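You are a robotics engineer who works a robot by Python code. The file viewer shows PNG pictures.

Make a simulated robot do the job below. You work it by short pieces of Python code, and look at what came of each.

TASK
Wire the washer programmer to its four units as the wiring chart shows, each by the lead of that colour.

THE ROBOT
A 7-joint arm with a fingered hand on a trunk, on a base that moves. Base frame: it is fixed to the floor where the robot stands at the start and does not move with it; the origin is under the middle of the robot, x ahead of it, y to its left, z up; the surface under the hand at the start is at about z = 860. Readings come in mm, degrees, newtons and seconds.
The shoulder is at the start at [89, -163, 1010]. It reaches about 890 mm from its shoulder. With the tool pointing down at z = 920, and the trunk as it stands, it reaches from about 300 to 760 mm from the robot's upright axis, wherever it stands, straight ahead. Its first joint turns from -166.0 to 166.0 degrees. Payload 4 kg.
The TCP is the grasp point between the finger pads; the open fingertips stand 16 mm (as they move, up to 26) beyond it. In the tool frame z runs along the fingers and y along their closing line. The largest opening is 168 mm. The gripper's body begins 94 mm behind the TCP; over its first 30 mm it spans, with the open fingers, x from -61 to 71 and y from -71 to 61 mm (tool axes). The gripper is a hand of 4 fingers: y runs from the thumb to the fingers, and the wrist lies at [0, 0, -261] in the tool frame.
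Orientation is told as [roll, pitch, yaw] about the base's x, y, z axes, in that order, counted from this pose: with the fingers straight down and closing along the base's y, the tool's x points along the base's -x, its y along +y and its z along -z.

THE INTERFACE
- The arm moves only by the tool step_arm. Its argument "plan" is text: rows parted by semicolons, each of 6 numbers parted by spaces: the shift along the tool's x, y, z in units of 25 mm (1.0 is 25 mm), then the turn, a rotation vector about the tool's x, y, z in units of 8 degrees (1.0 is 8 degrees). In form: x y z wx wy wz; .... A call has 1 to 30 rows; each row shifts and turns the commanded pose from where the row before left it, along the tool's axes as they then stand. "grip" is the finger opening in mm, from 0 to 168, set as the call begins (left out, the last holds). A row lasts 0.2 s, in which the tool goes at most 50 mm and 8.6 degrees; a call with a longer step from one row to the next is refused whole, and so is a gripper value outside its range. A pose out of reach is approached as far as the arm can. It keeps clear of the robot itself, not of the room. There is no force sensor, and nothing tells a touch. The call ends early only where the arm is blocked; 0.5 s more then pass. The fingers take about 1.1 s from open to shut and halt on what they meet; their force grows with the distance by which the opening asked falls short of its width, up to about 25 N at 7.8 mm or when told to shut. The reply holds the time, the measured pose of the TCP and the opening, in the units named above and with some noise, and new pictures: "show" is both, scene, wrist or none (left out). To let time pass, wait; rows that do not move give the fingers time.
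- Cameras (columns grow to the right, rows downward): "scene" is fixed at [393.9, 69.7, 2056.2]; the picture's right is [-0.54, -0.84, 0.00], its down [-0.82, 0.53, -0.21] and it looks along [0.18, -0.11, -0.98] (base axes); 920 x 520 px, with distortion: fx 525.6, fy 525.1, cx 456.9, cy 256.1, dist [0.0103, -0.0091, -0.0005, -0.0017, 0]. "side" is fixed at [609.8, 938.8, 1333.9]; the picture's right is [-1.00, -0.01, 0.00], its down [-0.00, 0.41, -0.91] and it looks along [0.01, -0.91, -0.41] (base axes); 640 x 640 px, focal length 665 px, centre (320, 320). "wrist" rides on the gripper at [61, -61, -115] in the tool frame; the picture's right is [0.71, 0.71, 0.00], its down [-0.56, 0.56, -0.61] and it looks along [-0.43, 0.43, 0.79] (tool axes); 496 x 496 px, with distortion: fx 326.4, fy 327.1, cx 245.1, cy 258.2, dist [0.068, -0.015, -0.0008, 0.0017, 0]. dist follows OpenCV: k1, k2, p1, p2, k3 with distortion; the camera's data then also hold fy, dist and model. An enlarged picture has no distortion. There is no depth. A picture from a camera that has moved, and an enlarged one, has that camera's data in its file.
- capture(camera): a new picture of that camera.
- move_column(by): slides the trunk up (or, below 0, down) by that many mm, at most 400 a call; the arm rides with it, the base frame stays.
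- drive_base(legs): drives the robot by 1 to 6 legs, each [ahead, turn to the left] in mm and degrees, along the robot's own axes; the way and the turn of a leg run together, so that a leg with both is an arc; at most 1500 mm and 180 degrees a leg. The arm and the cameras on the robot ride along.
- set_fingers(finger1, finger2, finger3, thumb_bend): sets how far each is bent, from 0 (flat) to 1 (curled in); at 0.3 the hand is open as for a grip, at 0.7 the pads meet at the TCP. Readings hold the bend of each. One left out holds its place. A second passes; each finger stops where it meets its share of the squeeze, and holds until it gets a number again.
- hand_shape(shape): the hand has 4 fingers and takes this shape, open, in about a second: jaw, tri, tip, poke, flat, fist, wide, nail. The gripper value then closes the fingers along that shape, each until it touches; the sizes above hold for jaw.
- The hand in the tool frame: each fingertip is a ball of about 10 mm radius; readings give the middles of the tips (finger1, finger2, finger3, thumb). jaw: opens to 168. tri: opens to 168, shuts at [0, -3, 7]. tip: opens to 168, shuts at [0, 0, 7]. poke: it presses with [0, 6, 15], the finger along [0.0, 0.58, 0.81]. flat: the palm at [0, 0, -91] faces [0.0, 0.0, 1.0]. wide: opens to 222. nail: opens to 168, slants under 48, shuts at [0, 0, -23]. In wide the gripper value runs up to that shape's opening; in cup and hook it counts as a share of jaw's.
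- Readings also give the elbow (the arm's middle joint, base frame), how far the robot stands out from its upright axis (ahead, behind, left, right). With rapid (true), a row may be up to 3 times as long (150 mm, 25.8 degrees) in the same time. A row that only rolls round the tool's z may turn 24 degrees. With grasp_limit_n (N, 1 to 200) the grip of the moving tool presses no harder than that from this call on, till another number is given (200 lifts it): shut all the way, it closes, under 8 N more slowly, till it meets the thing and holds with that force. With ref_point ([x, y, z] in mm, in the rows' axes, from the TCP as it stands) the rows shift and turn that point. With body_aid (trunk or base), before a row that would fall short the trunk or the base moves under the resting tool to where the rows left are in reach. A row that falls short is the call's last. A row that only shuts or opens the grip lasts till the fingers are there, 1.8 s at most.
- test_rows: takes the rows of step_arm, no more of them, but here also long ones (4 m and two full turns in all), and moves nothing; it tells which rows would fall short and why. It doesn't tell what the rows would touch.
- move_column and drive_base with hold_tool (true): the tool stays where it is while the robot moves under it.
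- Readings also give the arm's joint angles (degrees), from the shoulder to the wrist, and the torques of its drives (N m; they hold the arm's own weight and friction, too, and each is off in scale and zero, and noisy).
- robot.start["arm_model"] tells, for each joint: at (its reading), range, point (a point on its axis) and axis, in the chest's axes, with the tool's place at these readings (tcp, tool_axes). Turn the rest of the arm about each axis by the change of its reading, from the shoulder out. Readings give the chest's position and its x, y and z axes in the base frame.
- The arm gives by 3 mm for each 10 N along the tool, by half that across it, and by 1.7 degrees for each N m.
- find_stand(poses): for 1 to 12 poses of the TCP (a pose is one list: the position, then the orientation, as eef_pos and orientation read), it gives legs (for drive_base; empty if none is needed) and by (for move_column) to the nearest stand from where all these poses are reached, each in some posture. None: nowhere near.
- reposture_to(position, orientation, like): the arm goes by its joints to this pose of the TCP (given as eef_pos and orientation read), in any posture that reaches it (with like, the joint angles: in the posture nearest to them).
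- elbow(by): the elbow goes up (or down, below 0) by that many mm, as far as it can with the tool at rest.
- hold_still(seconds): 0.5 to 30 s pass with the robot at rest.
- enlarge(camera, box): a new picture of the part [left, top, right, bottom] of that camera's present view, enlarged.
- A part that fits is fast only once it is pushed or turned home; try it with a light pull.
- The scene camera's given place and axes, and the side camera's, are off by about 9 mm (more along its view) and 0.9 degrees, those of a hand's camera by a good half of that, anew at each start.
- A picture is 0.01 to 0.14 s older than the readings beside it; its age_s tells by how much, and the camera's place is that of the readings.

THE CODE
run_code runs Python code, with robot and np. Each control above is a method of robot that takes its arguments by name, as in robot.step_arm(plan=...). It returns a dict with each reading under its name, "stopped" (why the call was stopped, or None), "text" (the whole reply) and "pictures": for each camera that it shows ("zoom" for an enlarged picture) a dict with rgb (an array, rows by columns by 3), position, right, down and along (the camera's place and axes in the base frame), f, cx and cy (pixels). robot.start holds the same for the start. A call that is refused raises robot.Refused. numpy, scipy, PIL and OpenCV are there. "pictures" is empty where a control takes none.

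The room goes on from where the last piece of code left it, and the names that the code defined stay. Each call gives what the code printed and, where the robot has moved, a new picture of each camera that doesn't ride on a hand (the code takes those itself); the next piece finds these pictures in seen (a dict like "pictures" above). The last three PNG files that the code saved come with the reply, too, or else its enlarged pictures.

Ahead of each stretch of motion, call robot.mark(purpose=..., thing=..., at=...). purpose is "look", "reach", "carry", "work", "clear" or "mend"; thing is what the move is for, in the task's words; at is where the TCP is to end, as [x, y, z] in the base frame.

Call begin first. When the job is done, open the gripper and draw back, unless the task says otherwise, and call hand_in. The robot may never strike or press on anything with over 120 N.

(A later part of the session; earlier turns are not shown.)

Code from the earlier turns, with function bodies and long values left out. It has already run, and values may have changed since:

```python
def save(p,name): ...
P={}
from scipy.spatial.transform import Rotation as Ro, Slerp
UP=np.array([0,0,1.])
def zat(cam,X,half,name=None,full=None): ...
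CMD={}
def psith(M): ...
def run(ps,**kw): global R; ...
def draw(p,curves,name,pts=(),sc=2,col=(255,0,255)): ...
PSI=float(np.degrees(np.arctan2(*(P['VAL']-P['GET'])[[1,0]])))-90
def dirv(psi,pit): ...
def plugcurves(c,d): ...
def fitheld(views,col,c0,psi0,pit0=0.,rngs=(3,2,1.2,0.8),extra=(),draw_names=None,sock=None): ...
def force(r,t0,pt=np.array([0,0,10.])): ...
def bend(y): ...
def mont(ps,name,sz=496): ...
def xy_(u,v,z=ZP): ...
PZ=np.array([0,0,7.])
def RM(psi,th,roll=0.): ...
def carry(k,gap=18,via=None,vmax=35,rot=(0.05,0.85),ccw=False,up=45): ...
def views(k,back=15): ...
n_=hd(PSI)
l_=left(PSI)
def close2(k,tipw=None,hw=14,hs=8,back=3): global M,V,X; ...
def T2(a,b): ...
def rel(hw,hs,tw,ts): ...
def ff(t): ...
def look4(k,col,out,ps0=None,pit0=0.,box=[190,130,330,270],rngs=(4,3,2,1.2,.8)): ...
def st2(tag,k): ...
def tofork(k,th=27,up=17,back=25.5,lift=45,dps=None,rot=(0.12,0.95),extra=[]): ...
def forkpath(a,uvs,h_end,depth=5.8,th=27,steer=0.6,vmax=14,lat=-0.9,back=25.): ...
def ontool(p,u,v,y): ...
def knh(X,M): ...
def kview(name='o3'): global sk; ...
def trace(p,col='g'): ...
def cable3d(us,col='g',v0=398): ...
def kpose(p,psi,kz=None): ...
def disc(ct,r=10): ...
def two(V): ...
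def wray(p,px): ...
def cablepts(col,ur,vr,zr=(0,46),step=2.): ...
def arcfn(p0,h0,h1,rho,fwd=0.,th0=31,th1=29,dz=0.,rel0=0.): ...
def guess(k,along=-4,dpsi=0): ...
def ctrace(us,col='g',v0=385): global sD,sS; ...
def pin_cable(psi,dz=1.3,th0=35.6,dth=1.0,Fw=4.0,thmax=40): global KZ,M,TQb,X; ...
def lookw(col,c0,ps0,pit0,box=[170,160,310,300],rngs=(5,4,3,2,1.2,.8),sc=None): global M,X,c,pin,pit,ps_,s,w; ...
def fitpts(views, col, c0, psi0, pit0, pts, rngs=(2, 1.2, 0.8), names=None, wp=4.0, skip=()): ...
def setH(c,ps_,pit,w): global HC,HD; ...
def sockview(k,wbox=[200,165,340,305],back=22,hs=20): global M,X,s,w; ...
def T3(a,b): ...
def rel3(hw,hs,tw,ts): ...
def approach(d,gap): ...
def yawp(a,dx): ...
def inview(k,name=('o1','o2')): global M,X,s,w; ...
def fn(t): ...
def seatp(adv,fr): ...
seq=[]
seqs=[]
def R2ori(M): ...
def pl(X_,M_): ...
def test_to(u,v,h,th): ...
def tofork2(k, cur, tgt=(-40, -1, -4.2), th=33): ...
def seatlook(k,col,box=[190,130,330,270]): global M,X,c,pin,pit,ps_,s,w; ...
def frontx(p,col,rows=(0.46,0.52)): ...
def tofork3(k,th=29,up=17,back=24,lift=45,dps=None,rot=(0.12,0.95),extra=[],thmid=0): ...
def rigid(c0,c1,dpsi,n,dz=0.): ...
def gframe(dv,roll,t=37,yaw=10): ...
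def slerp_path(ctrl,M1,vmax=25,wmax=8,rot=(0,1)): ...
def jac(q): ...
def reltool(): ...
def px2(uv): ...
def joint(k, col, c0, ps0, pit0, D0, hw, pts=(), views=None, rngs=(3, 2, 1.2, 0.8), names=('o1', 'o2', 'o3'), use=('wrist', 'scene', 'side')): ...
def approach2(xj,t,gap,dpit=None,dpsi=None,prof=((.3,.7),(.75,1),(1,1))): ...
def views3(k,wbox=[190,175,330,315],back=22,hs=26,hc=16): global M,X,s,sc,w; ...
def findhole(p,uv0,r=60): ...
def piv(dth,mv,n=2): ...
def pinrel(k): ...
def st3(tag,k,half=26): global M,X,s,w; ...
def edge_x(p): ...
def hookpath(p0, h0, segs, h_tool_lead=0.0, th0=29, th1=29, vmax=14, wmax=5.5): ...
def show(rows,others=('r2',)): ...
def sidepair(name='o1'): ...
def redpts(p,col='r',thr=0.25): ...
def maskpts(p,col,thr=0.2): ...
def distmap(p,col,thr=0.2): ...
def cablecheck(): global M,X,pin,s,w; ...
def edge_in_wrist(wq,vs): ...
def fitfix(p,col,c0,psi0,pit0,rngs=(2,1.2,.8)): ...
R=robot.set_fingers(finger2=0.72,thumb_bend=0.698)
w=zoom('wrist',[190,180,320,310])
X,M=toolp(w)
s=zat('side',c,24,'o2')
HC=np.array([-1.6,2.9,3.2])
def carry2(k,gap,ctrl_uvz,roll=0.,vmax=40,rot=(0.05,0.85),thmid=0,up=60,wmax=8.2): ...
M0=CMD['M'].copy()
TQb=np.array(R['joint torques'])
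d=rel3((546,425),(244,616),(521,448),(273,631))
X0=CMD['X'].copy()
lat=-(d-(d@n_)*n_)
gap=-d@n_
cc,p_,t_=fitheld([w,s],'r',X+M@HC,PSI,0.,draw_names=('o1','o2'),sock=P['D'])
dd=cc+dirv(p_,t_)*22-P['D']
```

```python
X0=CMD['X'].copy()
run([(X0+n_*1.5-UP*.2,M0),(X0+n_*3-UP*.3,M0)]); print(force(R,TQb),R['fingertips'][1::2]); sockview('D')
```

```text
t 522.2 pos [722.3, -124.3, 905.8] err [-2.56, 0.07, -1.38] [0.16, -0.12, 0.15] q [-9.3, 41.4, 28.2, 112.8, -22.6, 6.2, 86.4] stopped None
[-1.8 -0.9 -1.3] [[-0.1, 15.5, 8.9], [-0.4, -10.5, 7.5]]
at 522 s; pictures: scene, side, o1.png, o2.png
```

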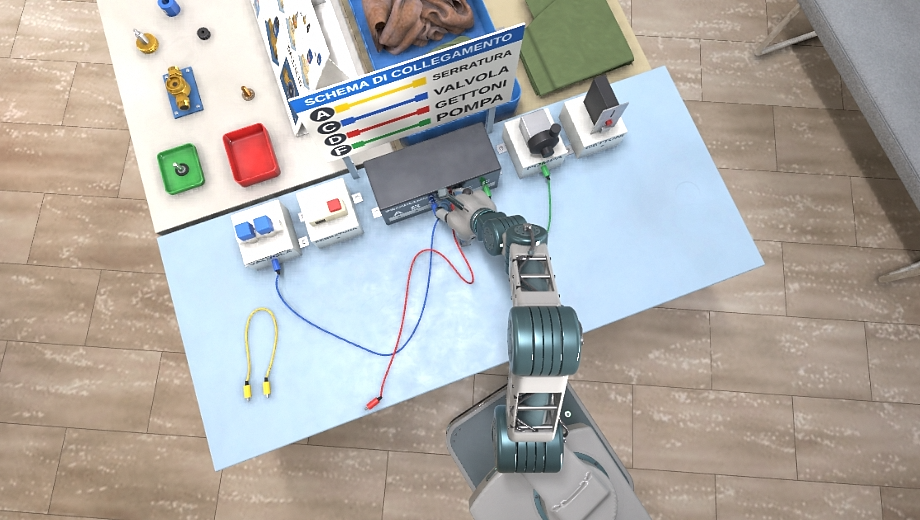

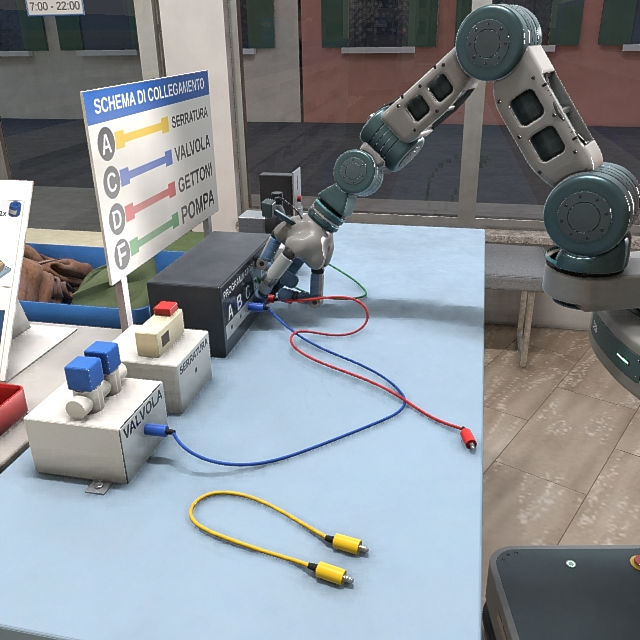

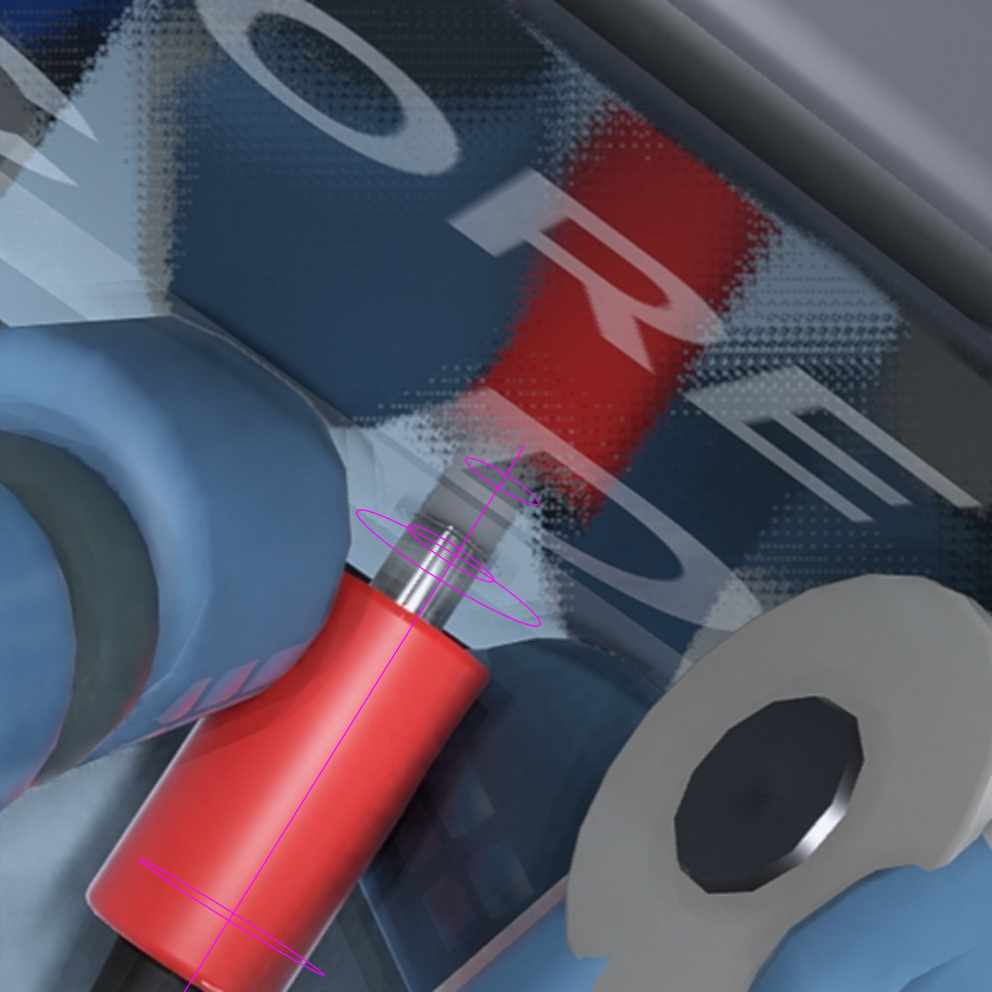

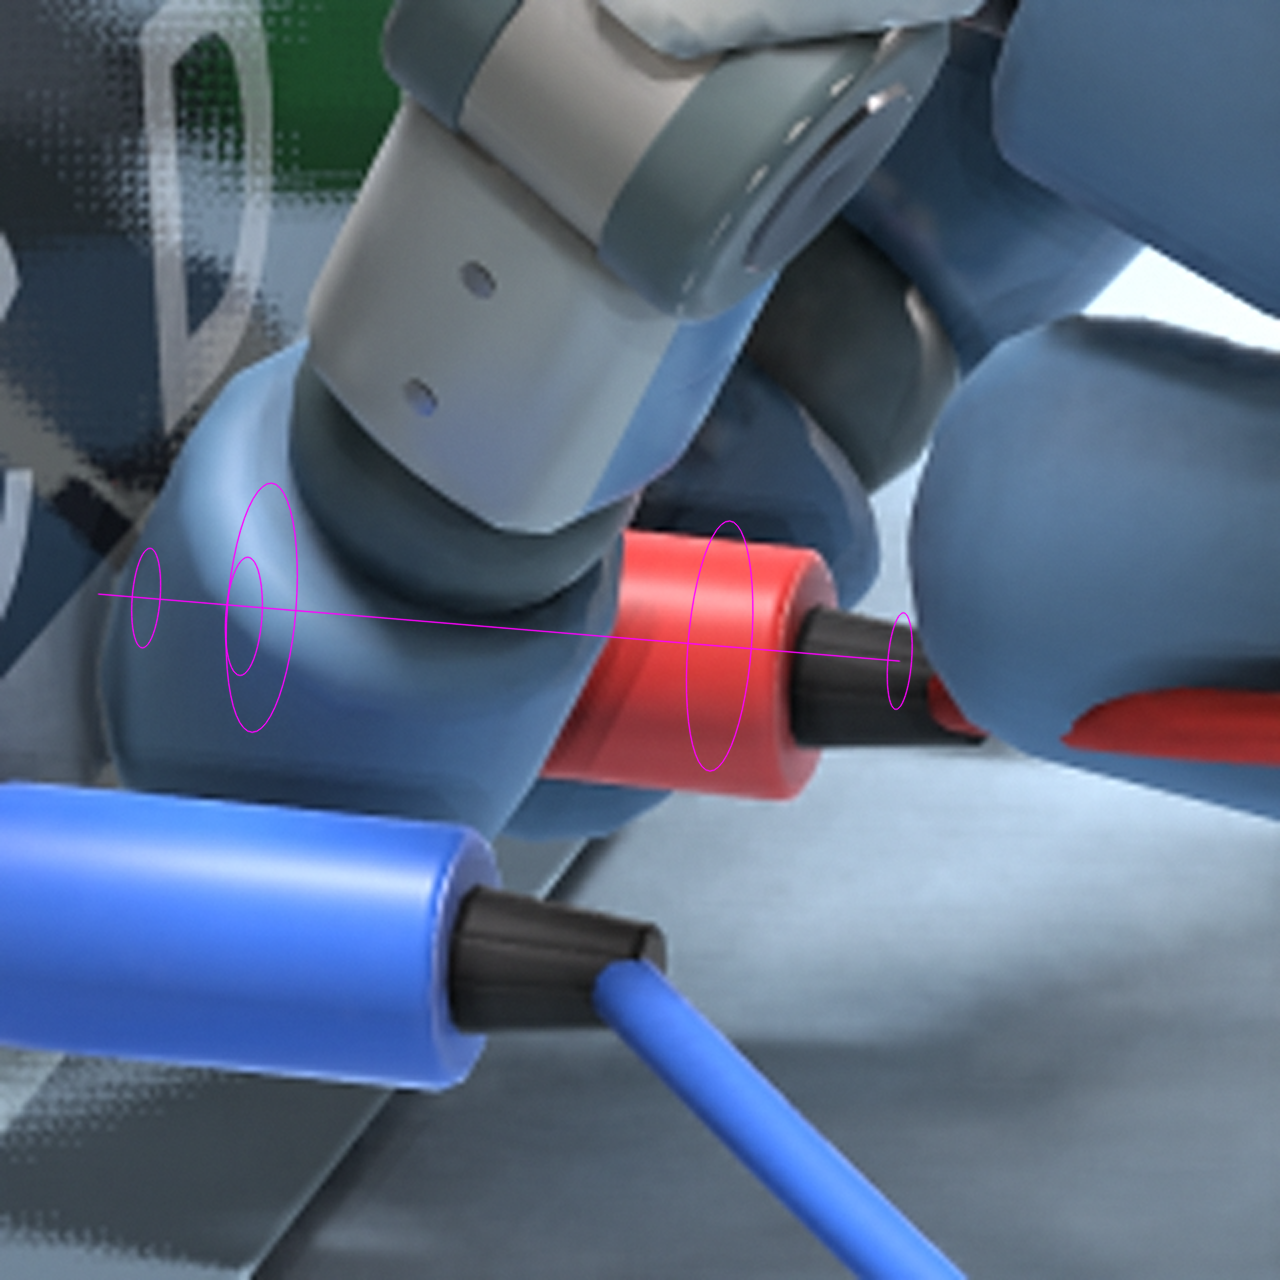

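```python
R=robot.set_fingers(finger2=bend(22),thumb_bend=bend(15.5)); TQb=np.array(R['joint torques'])
views3('D',wbox=[190,190,330,330],back=22,hs=20); print(R['fingertips'][1::2])
c0=P['D']-n_*(12.8+5.35)
c,ps_,pit=fitheld([w],'r',c0,PSI,2.,draw_names=('o1',),rngs=(2,1.2,.8),sock=P['D']); draw(s,plugcurves(c0,n_),'o2'); pin=X+M@PZ
d=pin-P['D']; print('pinch rel socket %.1f %.1f %.1f'%(d@n_,d@l_,d[2]),ps_,pit,c-c0)
```

```text
[[0.2, 19.8, 9.4], [1.2, -16.3, 8.0]]
edges [('wrist', 'body', 110), ('wrist', 'boot', 19)] med res 0.041 rp 6.56
pinch rel socket -11.6 4.2 -0.6 -12.717835522400046 5.474030232146753 [-0.61  0.81  0.02]
at 524 s; pictures: scene, side, o1.png, o2.png
```

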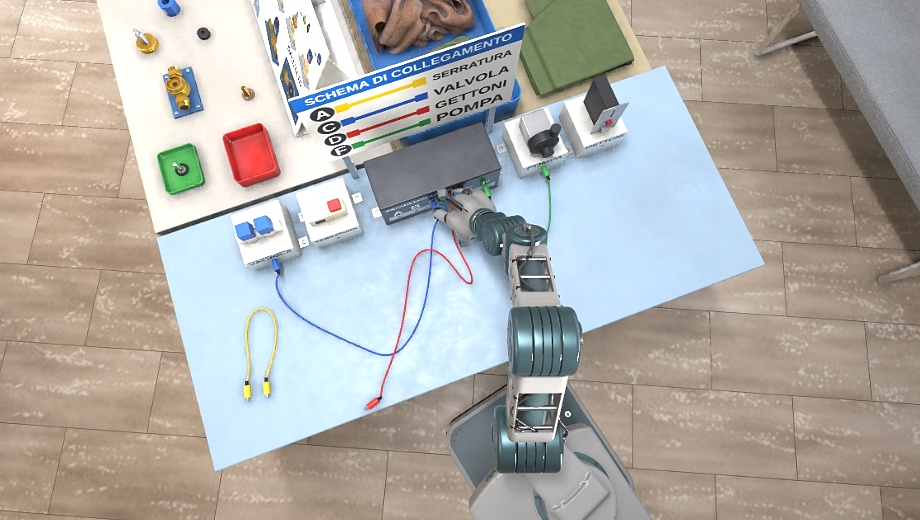

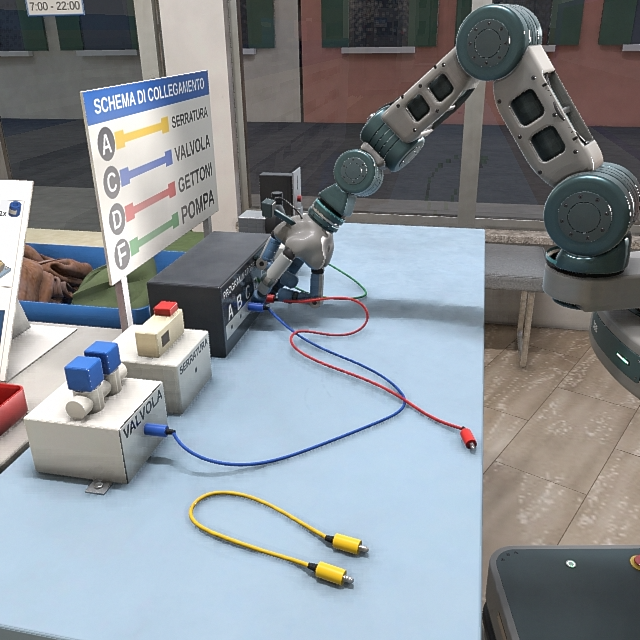

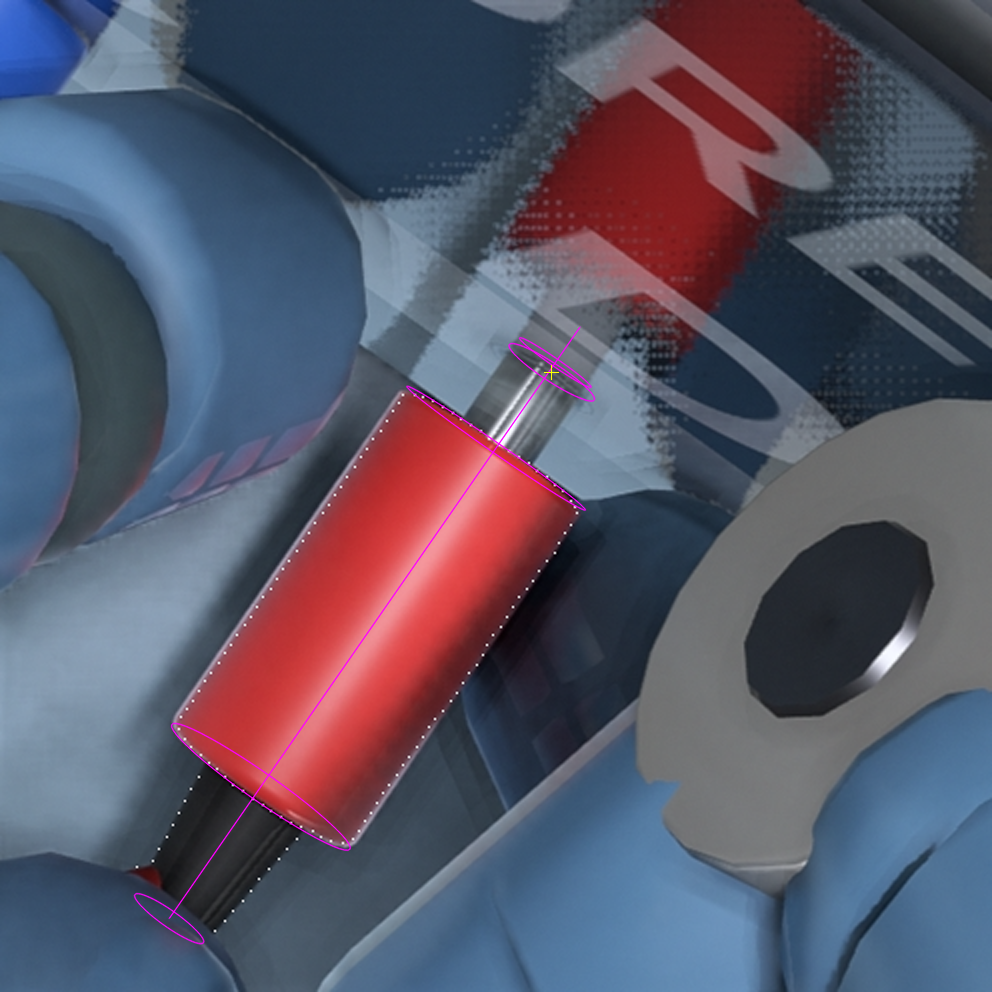

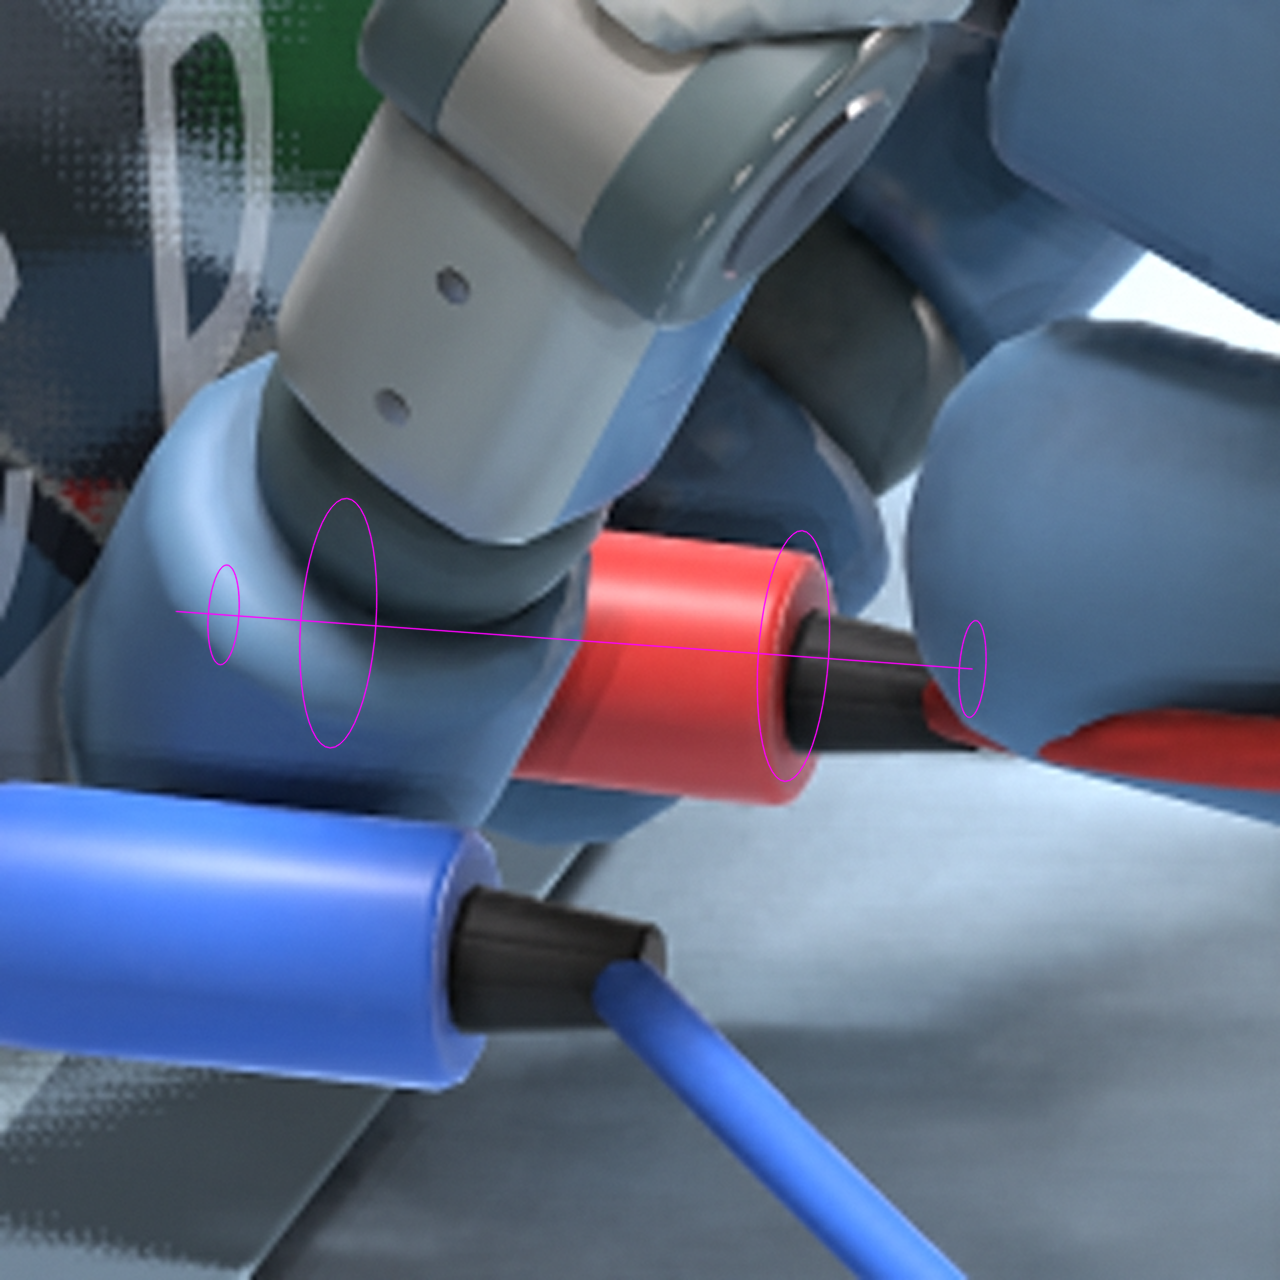

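```python
def tofork4(cur,tgt,Mend,prof=[(.08,.45,0,.25),(.3,.7,.1,.6),(.62,.85,.5,.9),(.9,1,.85,1),(1,1,1,1)]):
    pc=CMD['X']+CMD['M']@PZ; D=np.array(tgt)-np.array(cur); sl=Slerp([0,1],Ro.from_matrix([CMD['M'],Mend])); out=[]
    for a_,l1,u1,r1 in prof:
        Mi=sl(r1).as_matrix(); out.append((pc+n_*D[0]*a_+l_*D[1]*l1+UP*D[2]*u1-Mi@PZ,Mi))
    return out
print(CMD['X']-X,psith(CMD['M']))
rows=tofork4((-10.4,4.2,-0.6),(-39.8,0.5,-1.0),RM(PSI,33,13))
robot.mark(purpose='reach',thing='rear of the red plug in D',at=[float(v) for v in rows[-1][0]])
run(rows,grasp_limit_n=25); TQb=np.array(R['joint torques'])
r=seatlook('D','r',box=[190,130,330,270])
```

```text
[ 3.36 -1.02 -0.29] (np.float64(-14.420429599701674), np.float64(36.85160392434633))
t 524.9 pos [694.1, -121.9, 906.1] err [-1.59, -0.18, -0.93] [0.43, -0.32, 0.35] q [-8.8, 42.3, 24.7, 116.7, -22.8, 9.5, 82.3] stopped None
edges [('wrist', 'body', 110), ('wrist', 'boot', 32), ('side', 'body', 66), ('side', 'boot', 0)] med res 0.055 rp 6.66
psi -12.6 pit 4.2 tip rel 3.6 0.4 0.7 pinch rel rear centre -7.4 -0.7 -0.1 [0.4, 22.4, 7.2] [-0.4, -15.7, 6.8]
at 525 s; pictures: scene, side, o1.png, o2.png
```

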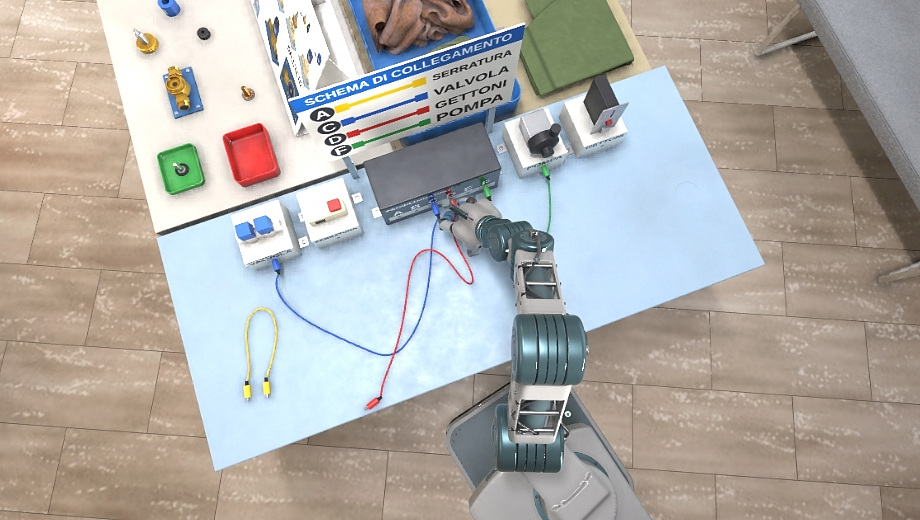

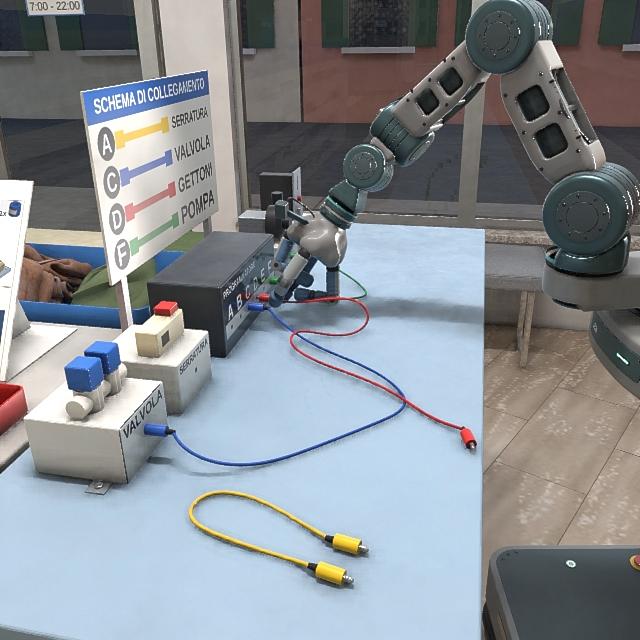

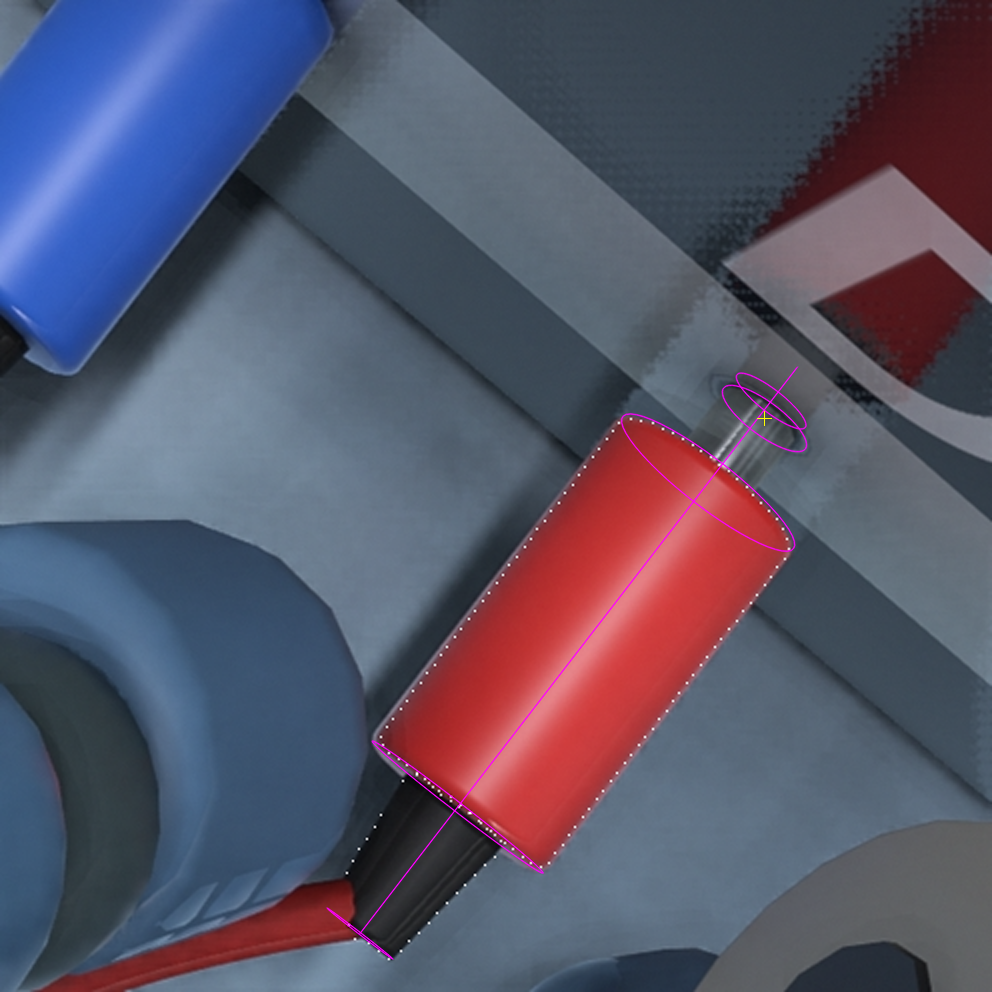

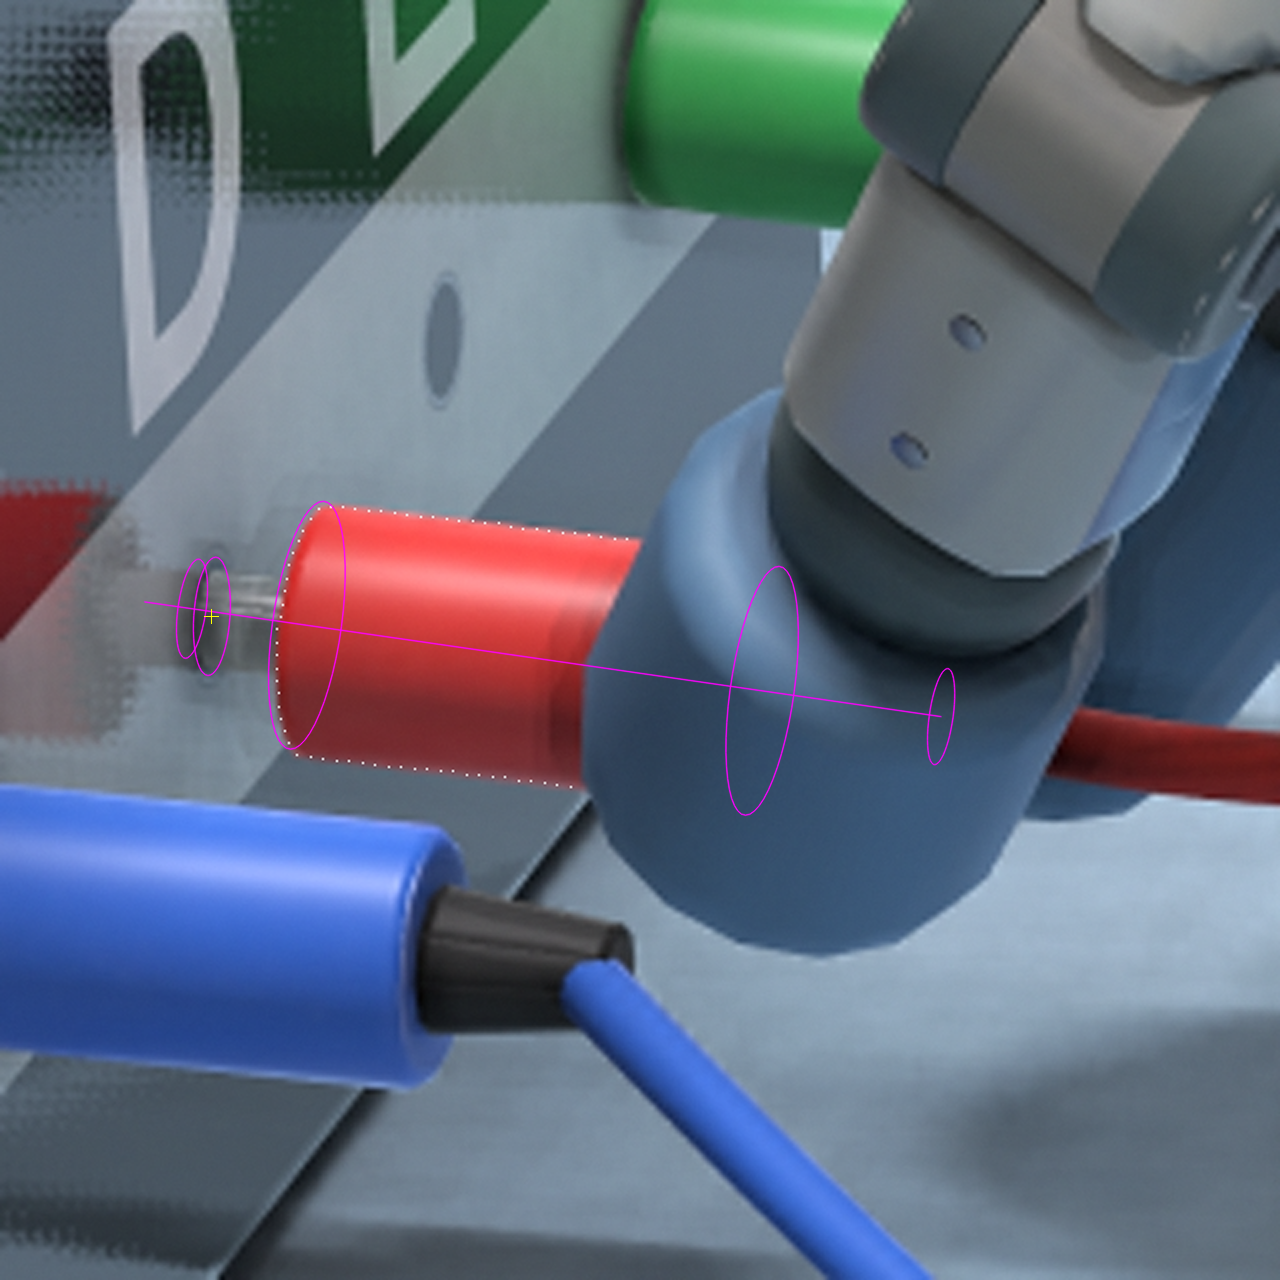

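```python
robot.mark(purpose='work',thing='press red plug home in D',at=[float(v) for v in CMD['X']+n_*10])
R=robot.set_fingers(finger2=bend(10),thumb_bend=bend(10)); st3('closed','D',22)
X0=CMD['X'].copy(); M0=CMD['M'].copy()
run([(X0+n_*a_+l_*.4*min(1,a_/6)+UP*0.8*a_/15,M0) for a_ in (3,7,11,15)]); st3('push','D',22)
mont(seqs[-2:],'o2',800); mont(seq[-2:],'o1',800)
```

```text
closed 526.2 pinch rel socket (wrist frame) -37.4 0.1 -1.4 [-0.3, 10.6, 7.9] [0.0, -13.0, 7.6] [-2.5 -0.7  0.5]
t 527.6 pos [704.2, -123.7, 905.8] err [-6.22, 0.86, -2.02] [0.56, 0.27, 0.09] q [-8.3, 41.0, 26.3, 113.4, -22.2, 11.4, 83.8] stopped None
push 527.6 pinch rel socket (wrist frame) -28.7 -2.0 -1.7 [-0.3, 10.6, 7.9] [-0.5, -13.2, 8.1] [-17.6  -2.7   4.4]
at 528 s; pictures: scene, side, o2.png, o1.png
```

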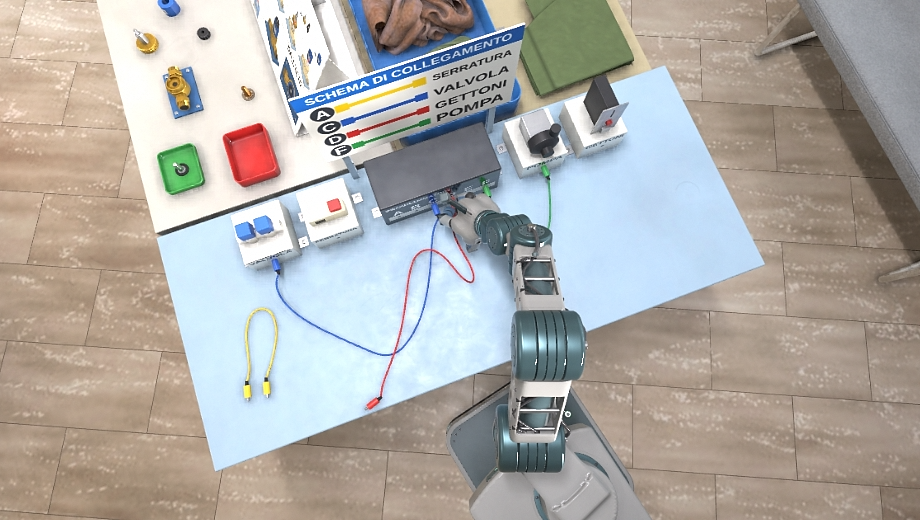

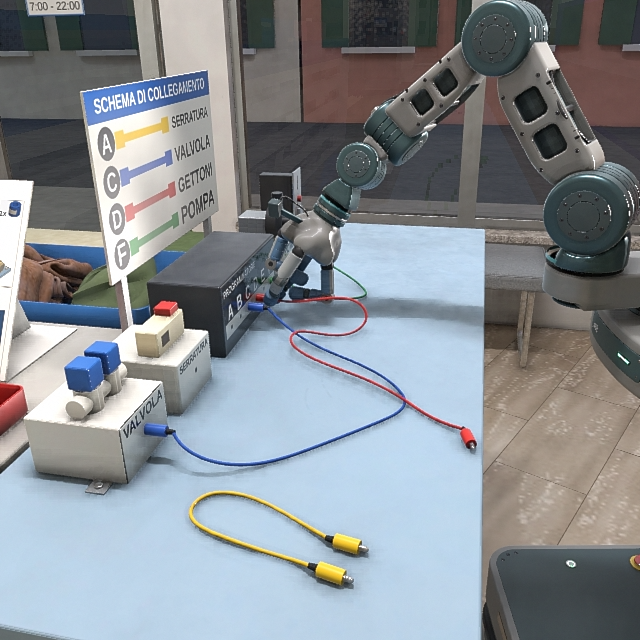

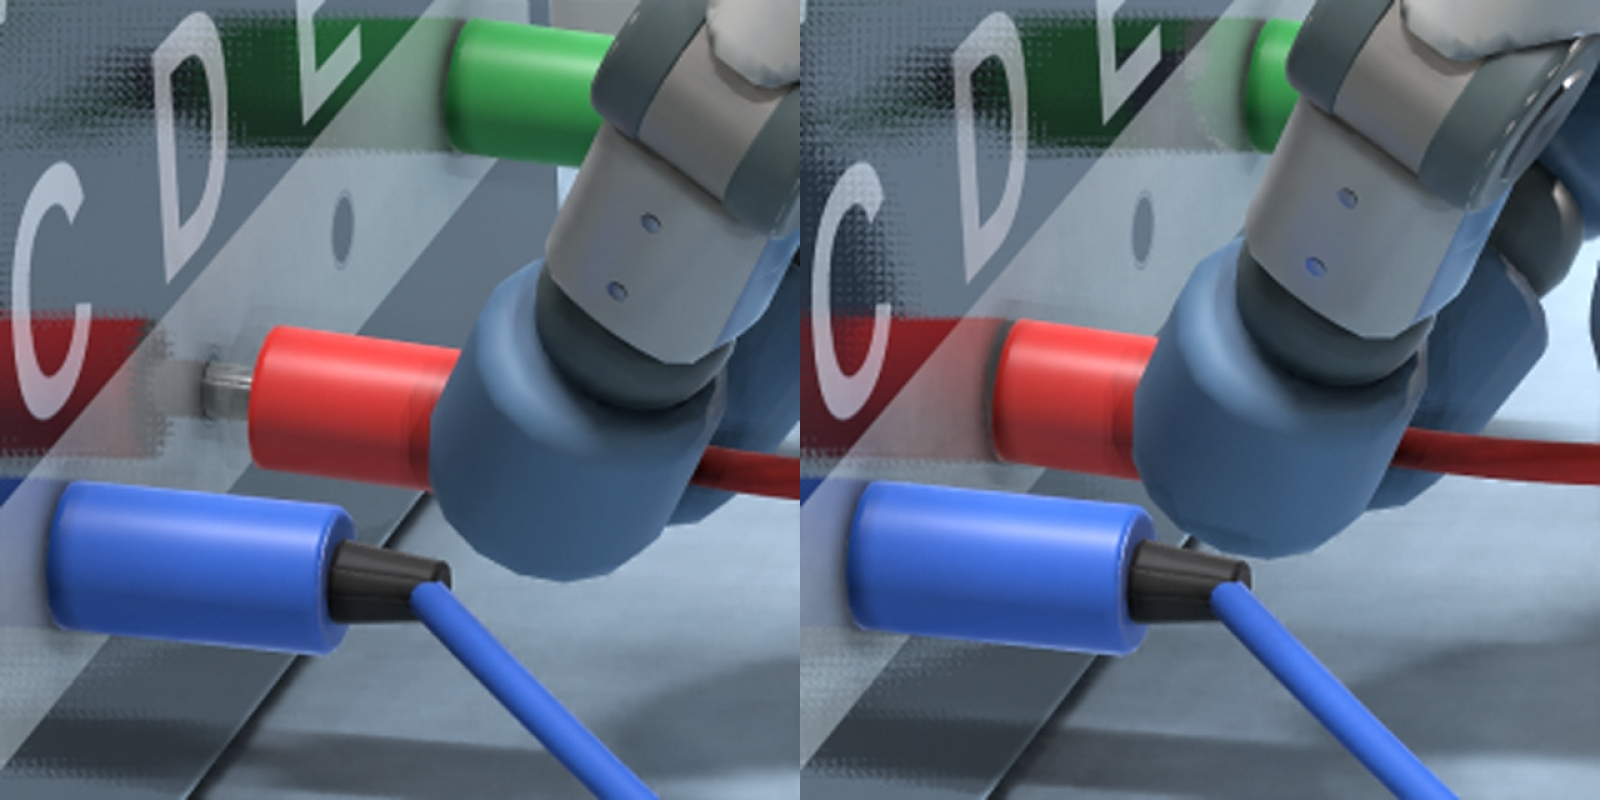

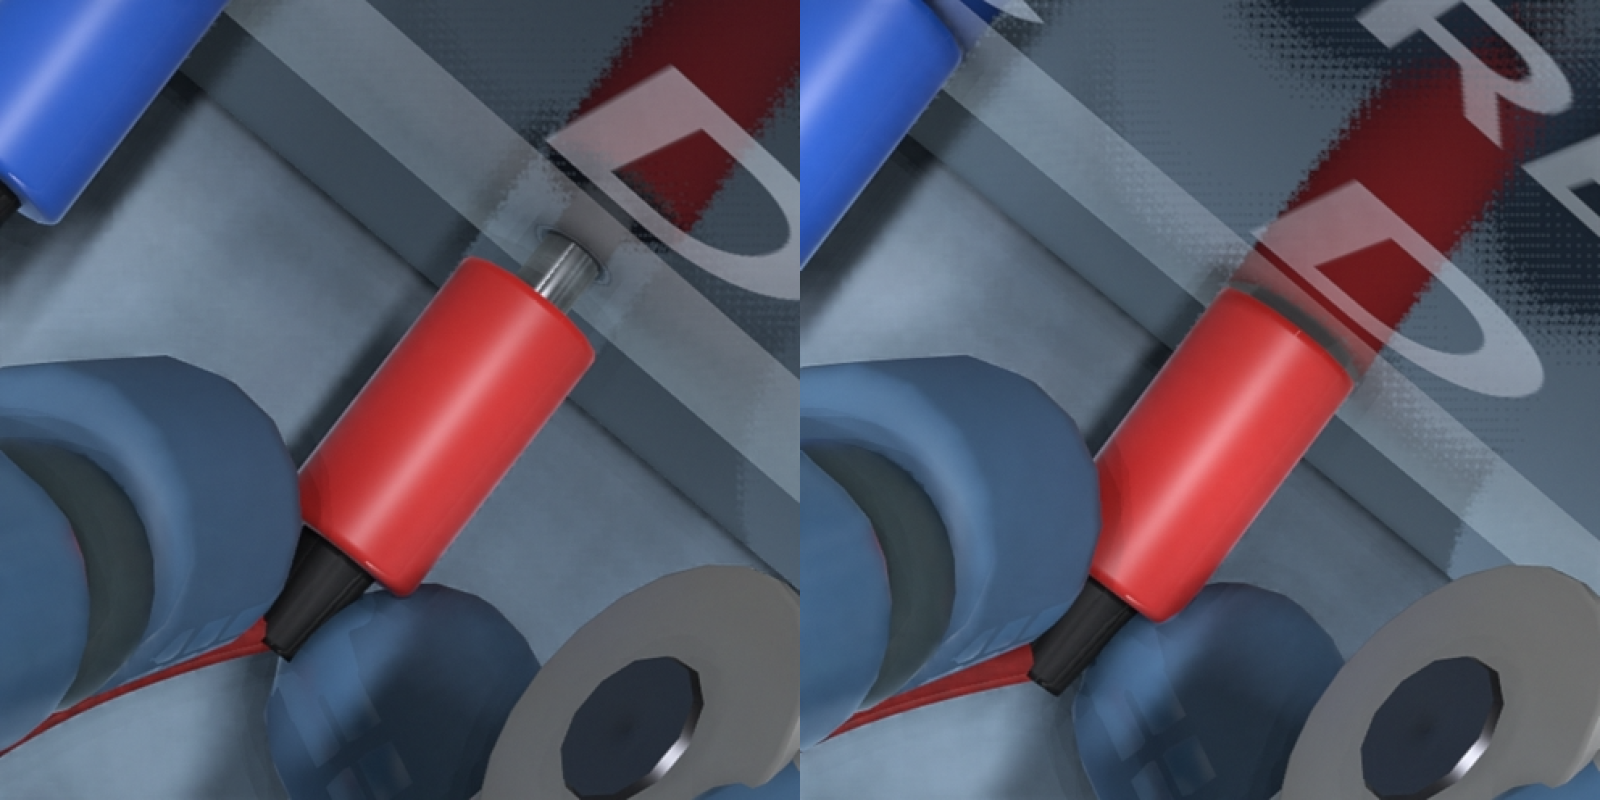

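```python
X0=CMD['X'].copy()
run([(X0+n_*0.5+UP*1.8,M0),(X0+n_*1.2+UP*3.4,M0)]); st3('push2','D',22)
mont(seqs[-2:],'o2',800); mont(seq[-2:],'o1',800)
```

```text
t 528.3 pos [705.0, -123.7, 908.7] err [-6.59, 1.12, -2.52] [0.6, 0.36, -0.01] q [-8.4, 40.9, 25.9, 113.2, -22.1, 12.0, 84.2] stopped None
push2 528.3 pinch rel socket (wrist frame) -27.4 -1.3 1.0 [0.3, 12.3, 8.4] [-0.5, -13.2, 8.1] [-18.7  -3.8   2.9]
at 528 s; pictures: scene, side, o2.png, o1.png
```

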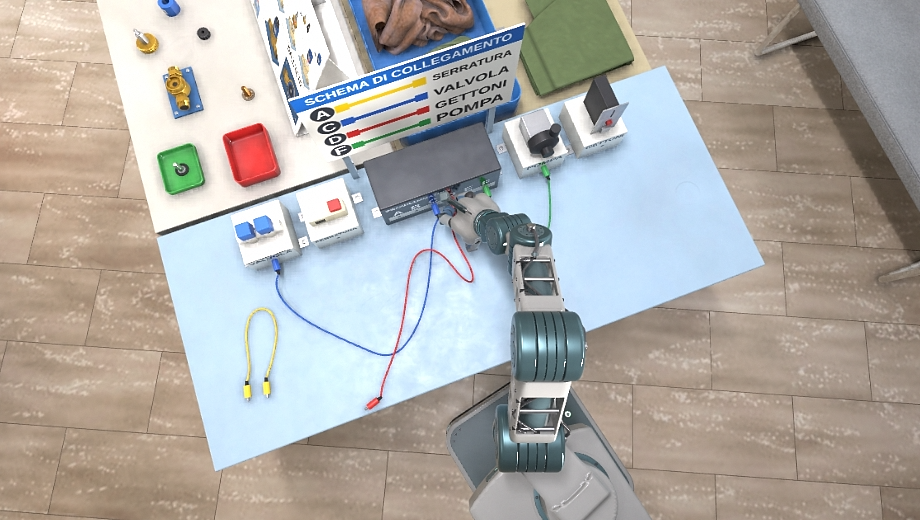

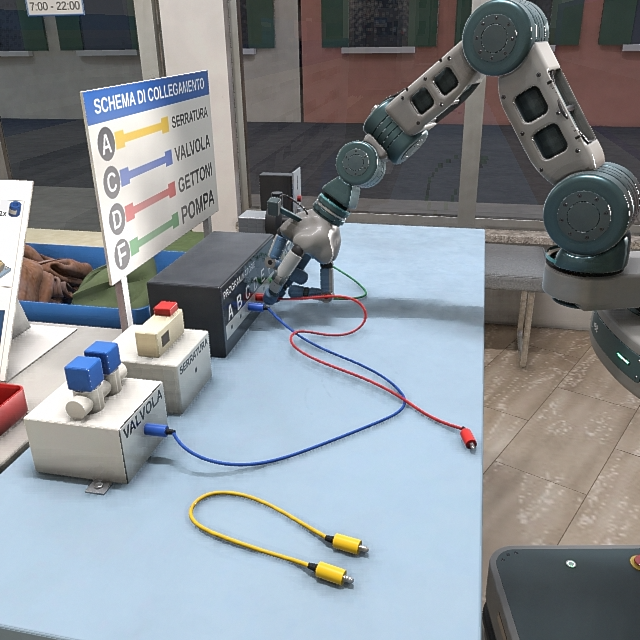

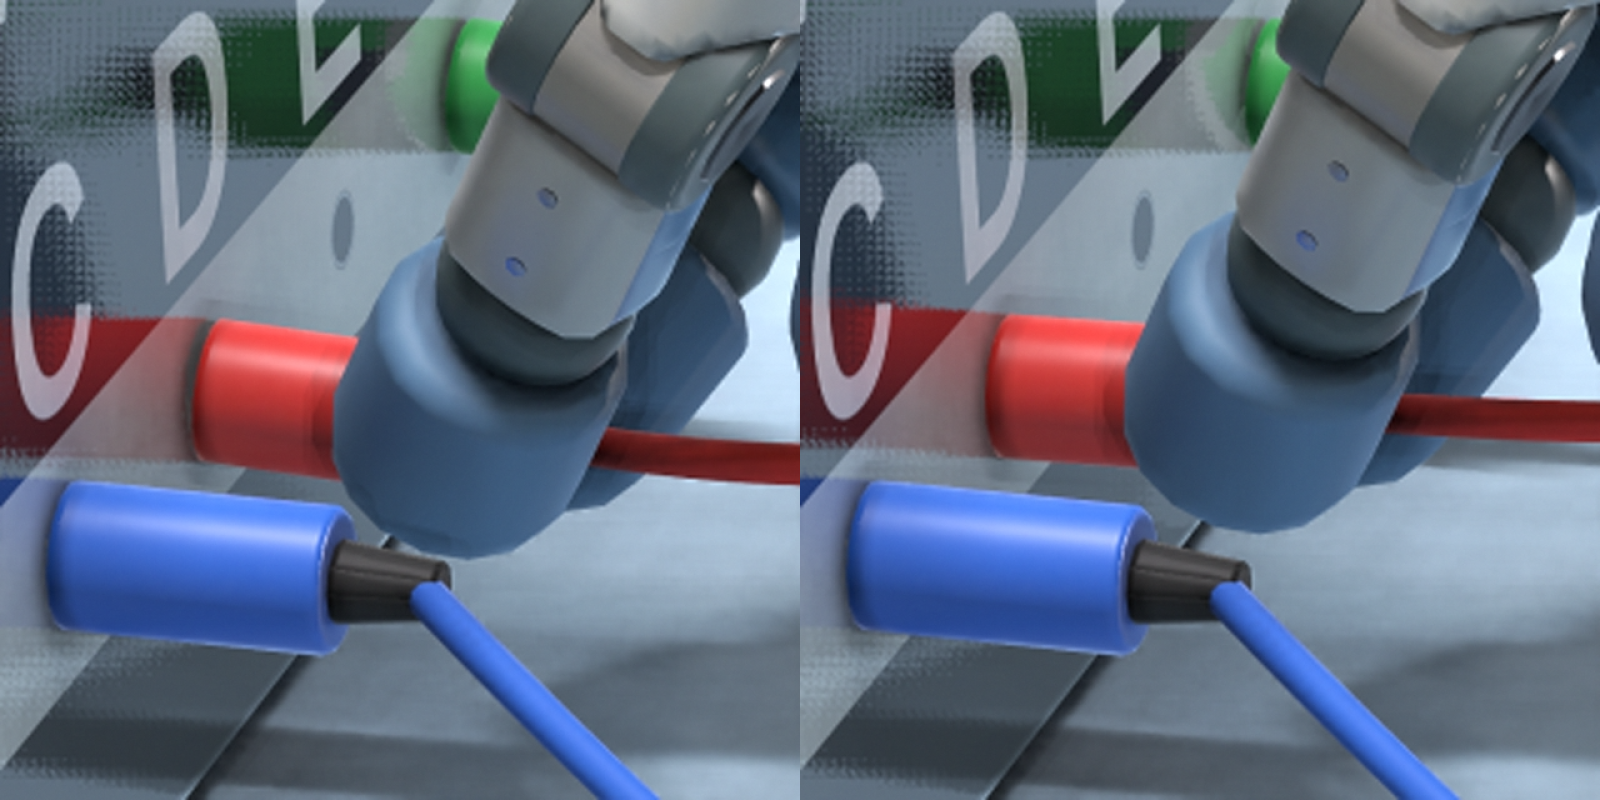

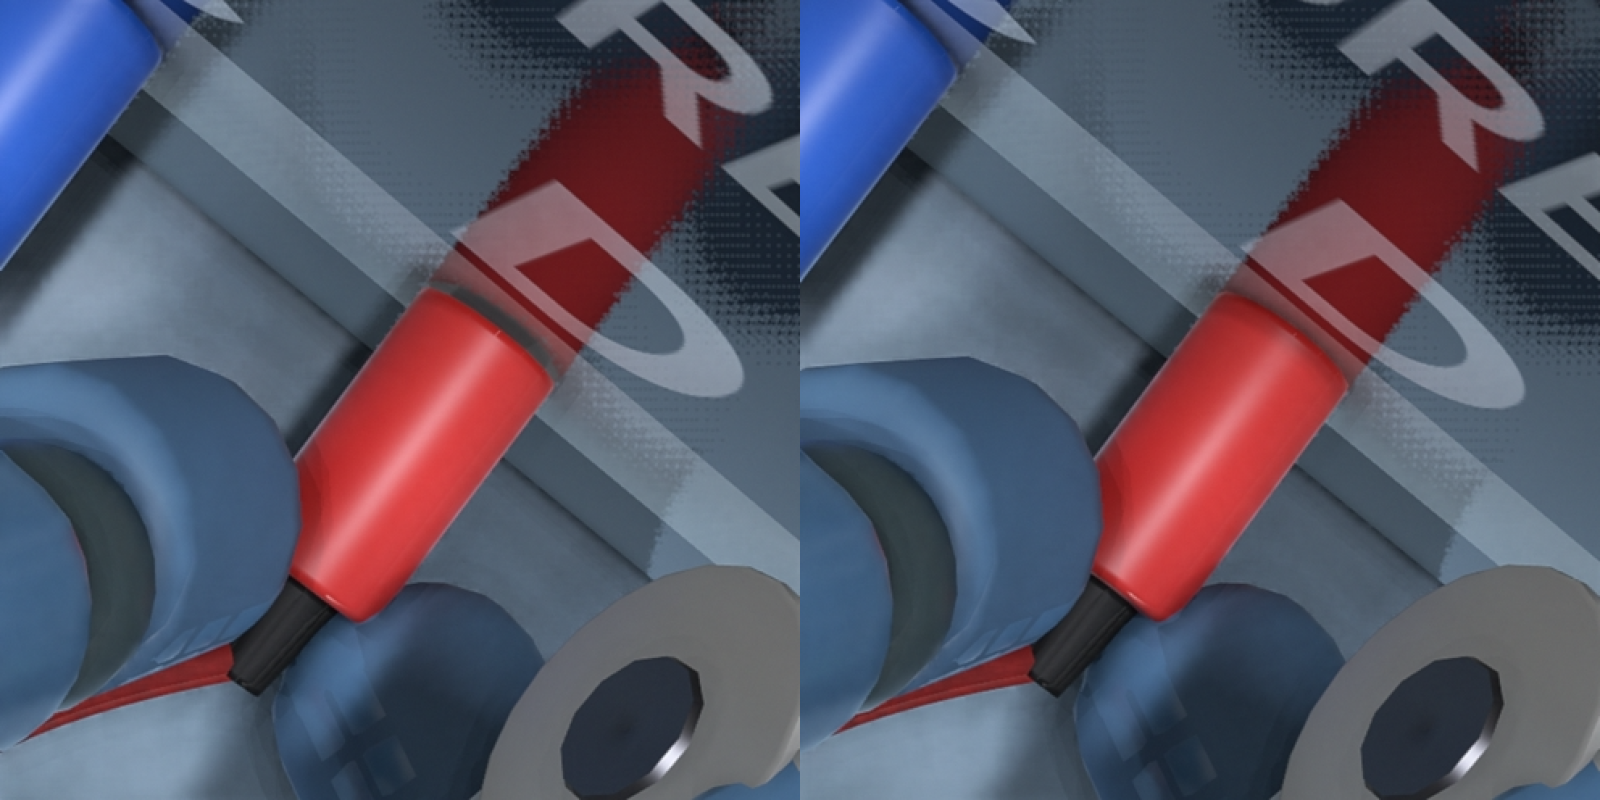

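```python
robot.mark(purpose='clear',thing='red plug in D',at=[float(v) for v in CMD['X']-n_*5])
X0=CMD['X'].copy()
run([(X0-n_*2.5-l_*.4+UP*.2,M0),(X0-n_*5-l_*.8+UP*.3,M0)]); print(force(R,TQb))
R=robot.set_fingers(finger2=bend(19.5),thumb_bend=bend(18.5)); st3('open','D',22)
mont(seqs[-2:],'o2',800); mont(seq[-2:],'o1',800)
sS=zat('scene',xy_(40,930,870),30,'o3')
```

```text
t 528.8 pos [701.9, -125.5, 910.5] err [-4.64, -0.98, -1.03] [0.56, 0.27, 0.19] q [-8.3, 41.0, 25.5, 113.6, -22.3, 11.9, 83.9] stopped None
[-10.6  -1.4  -0.7]
open 529.8 pinch rel socket (wrist frame) -24.7 0.1 3.4 [-0.7, 19.9, 8.8] [-0.3, -21.2, 6.6] [-0.   0.3 -0.4]
at 530 s; pictures: scene, side, o2.png, o1.png, o3.png
```

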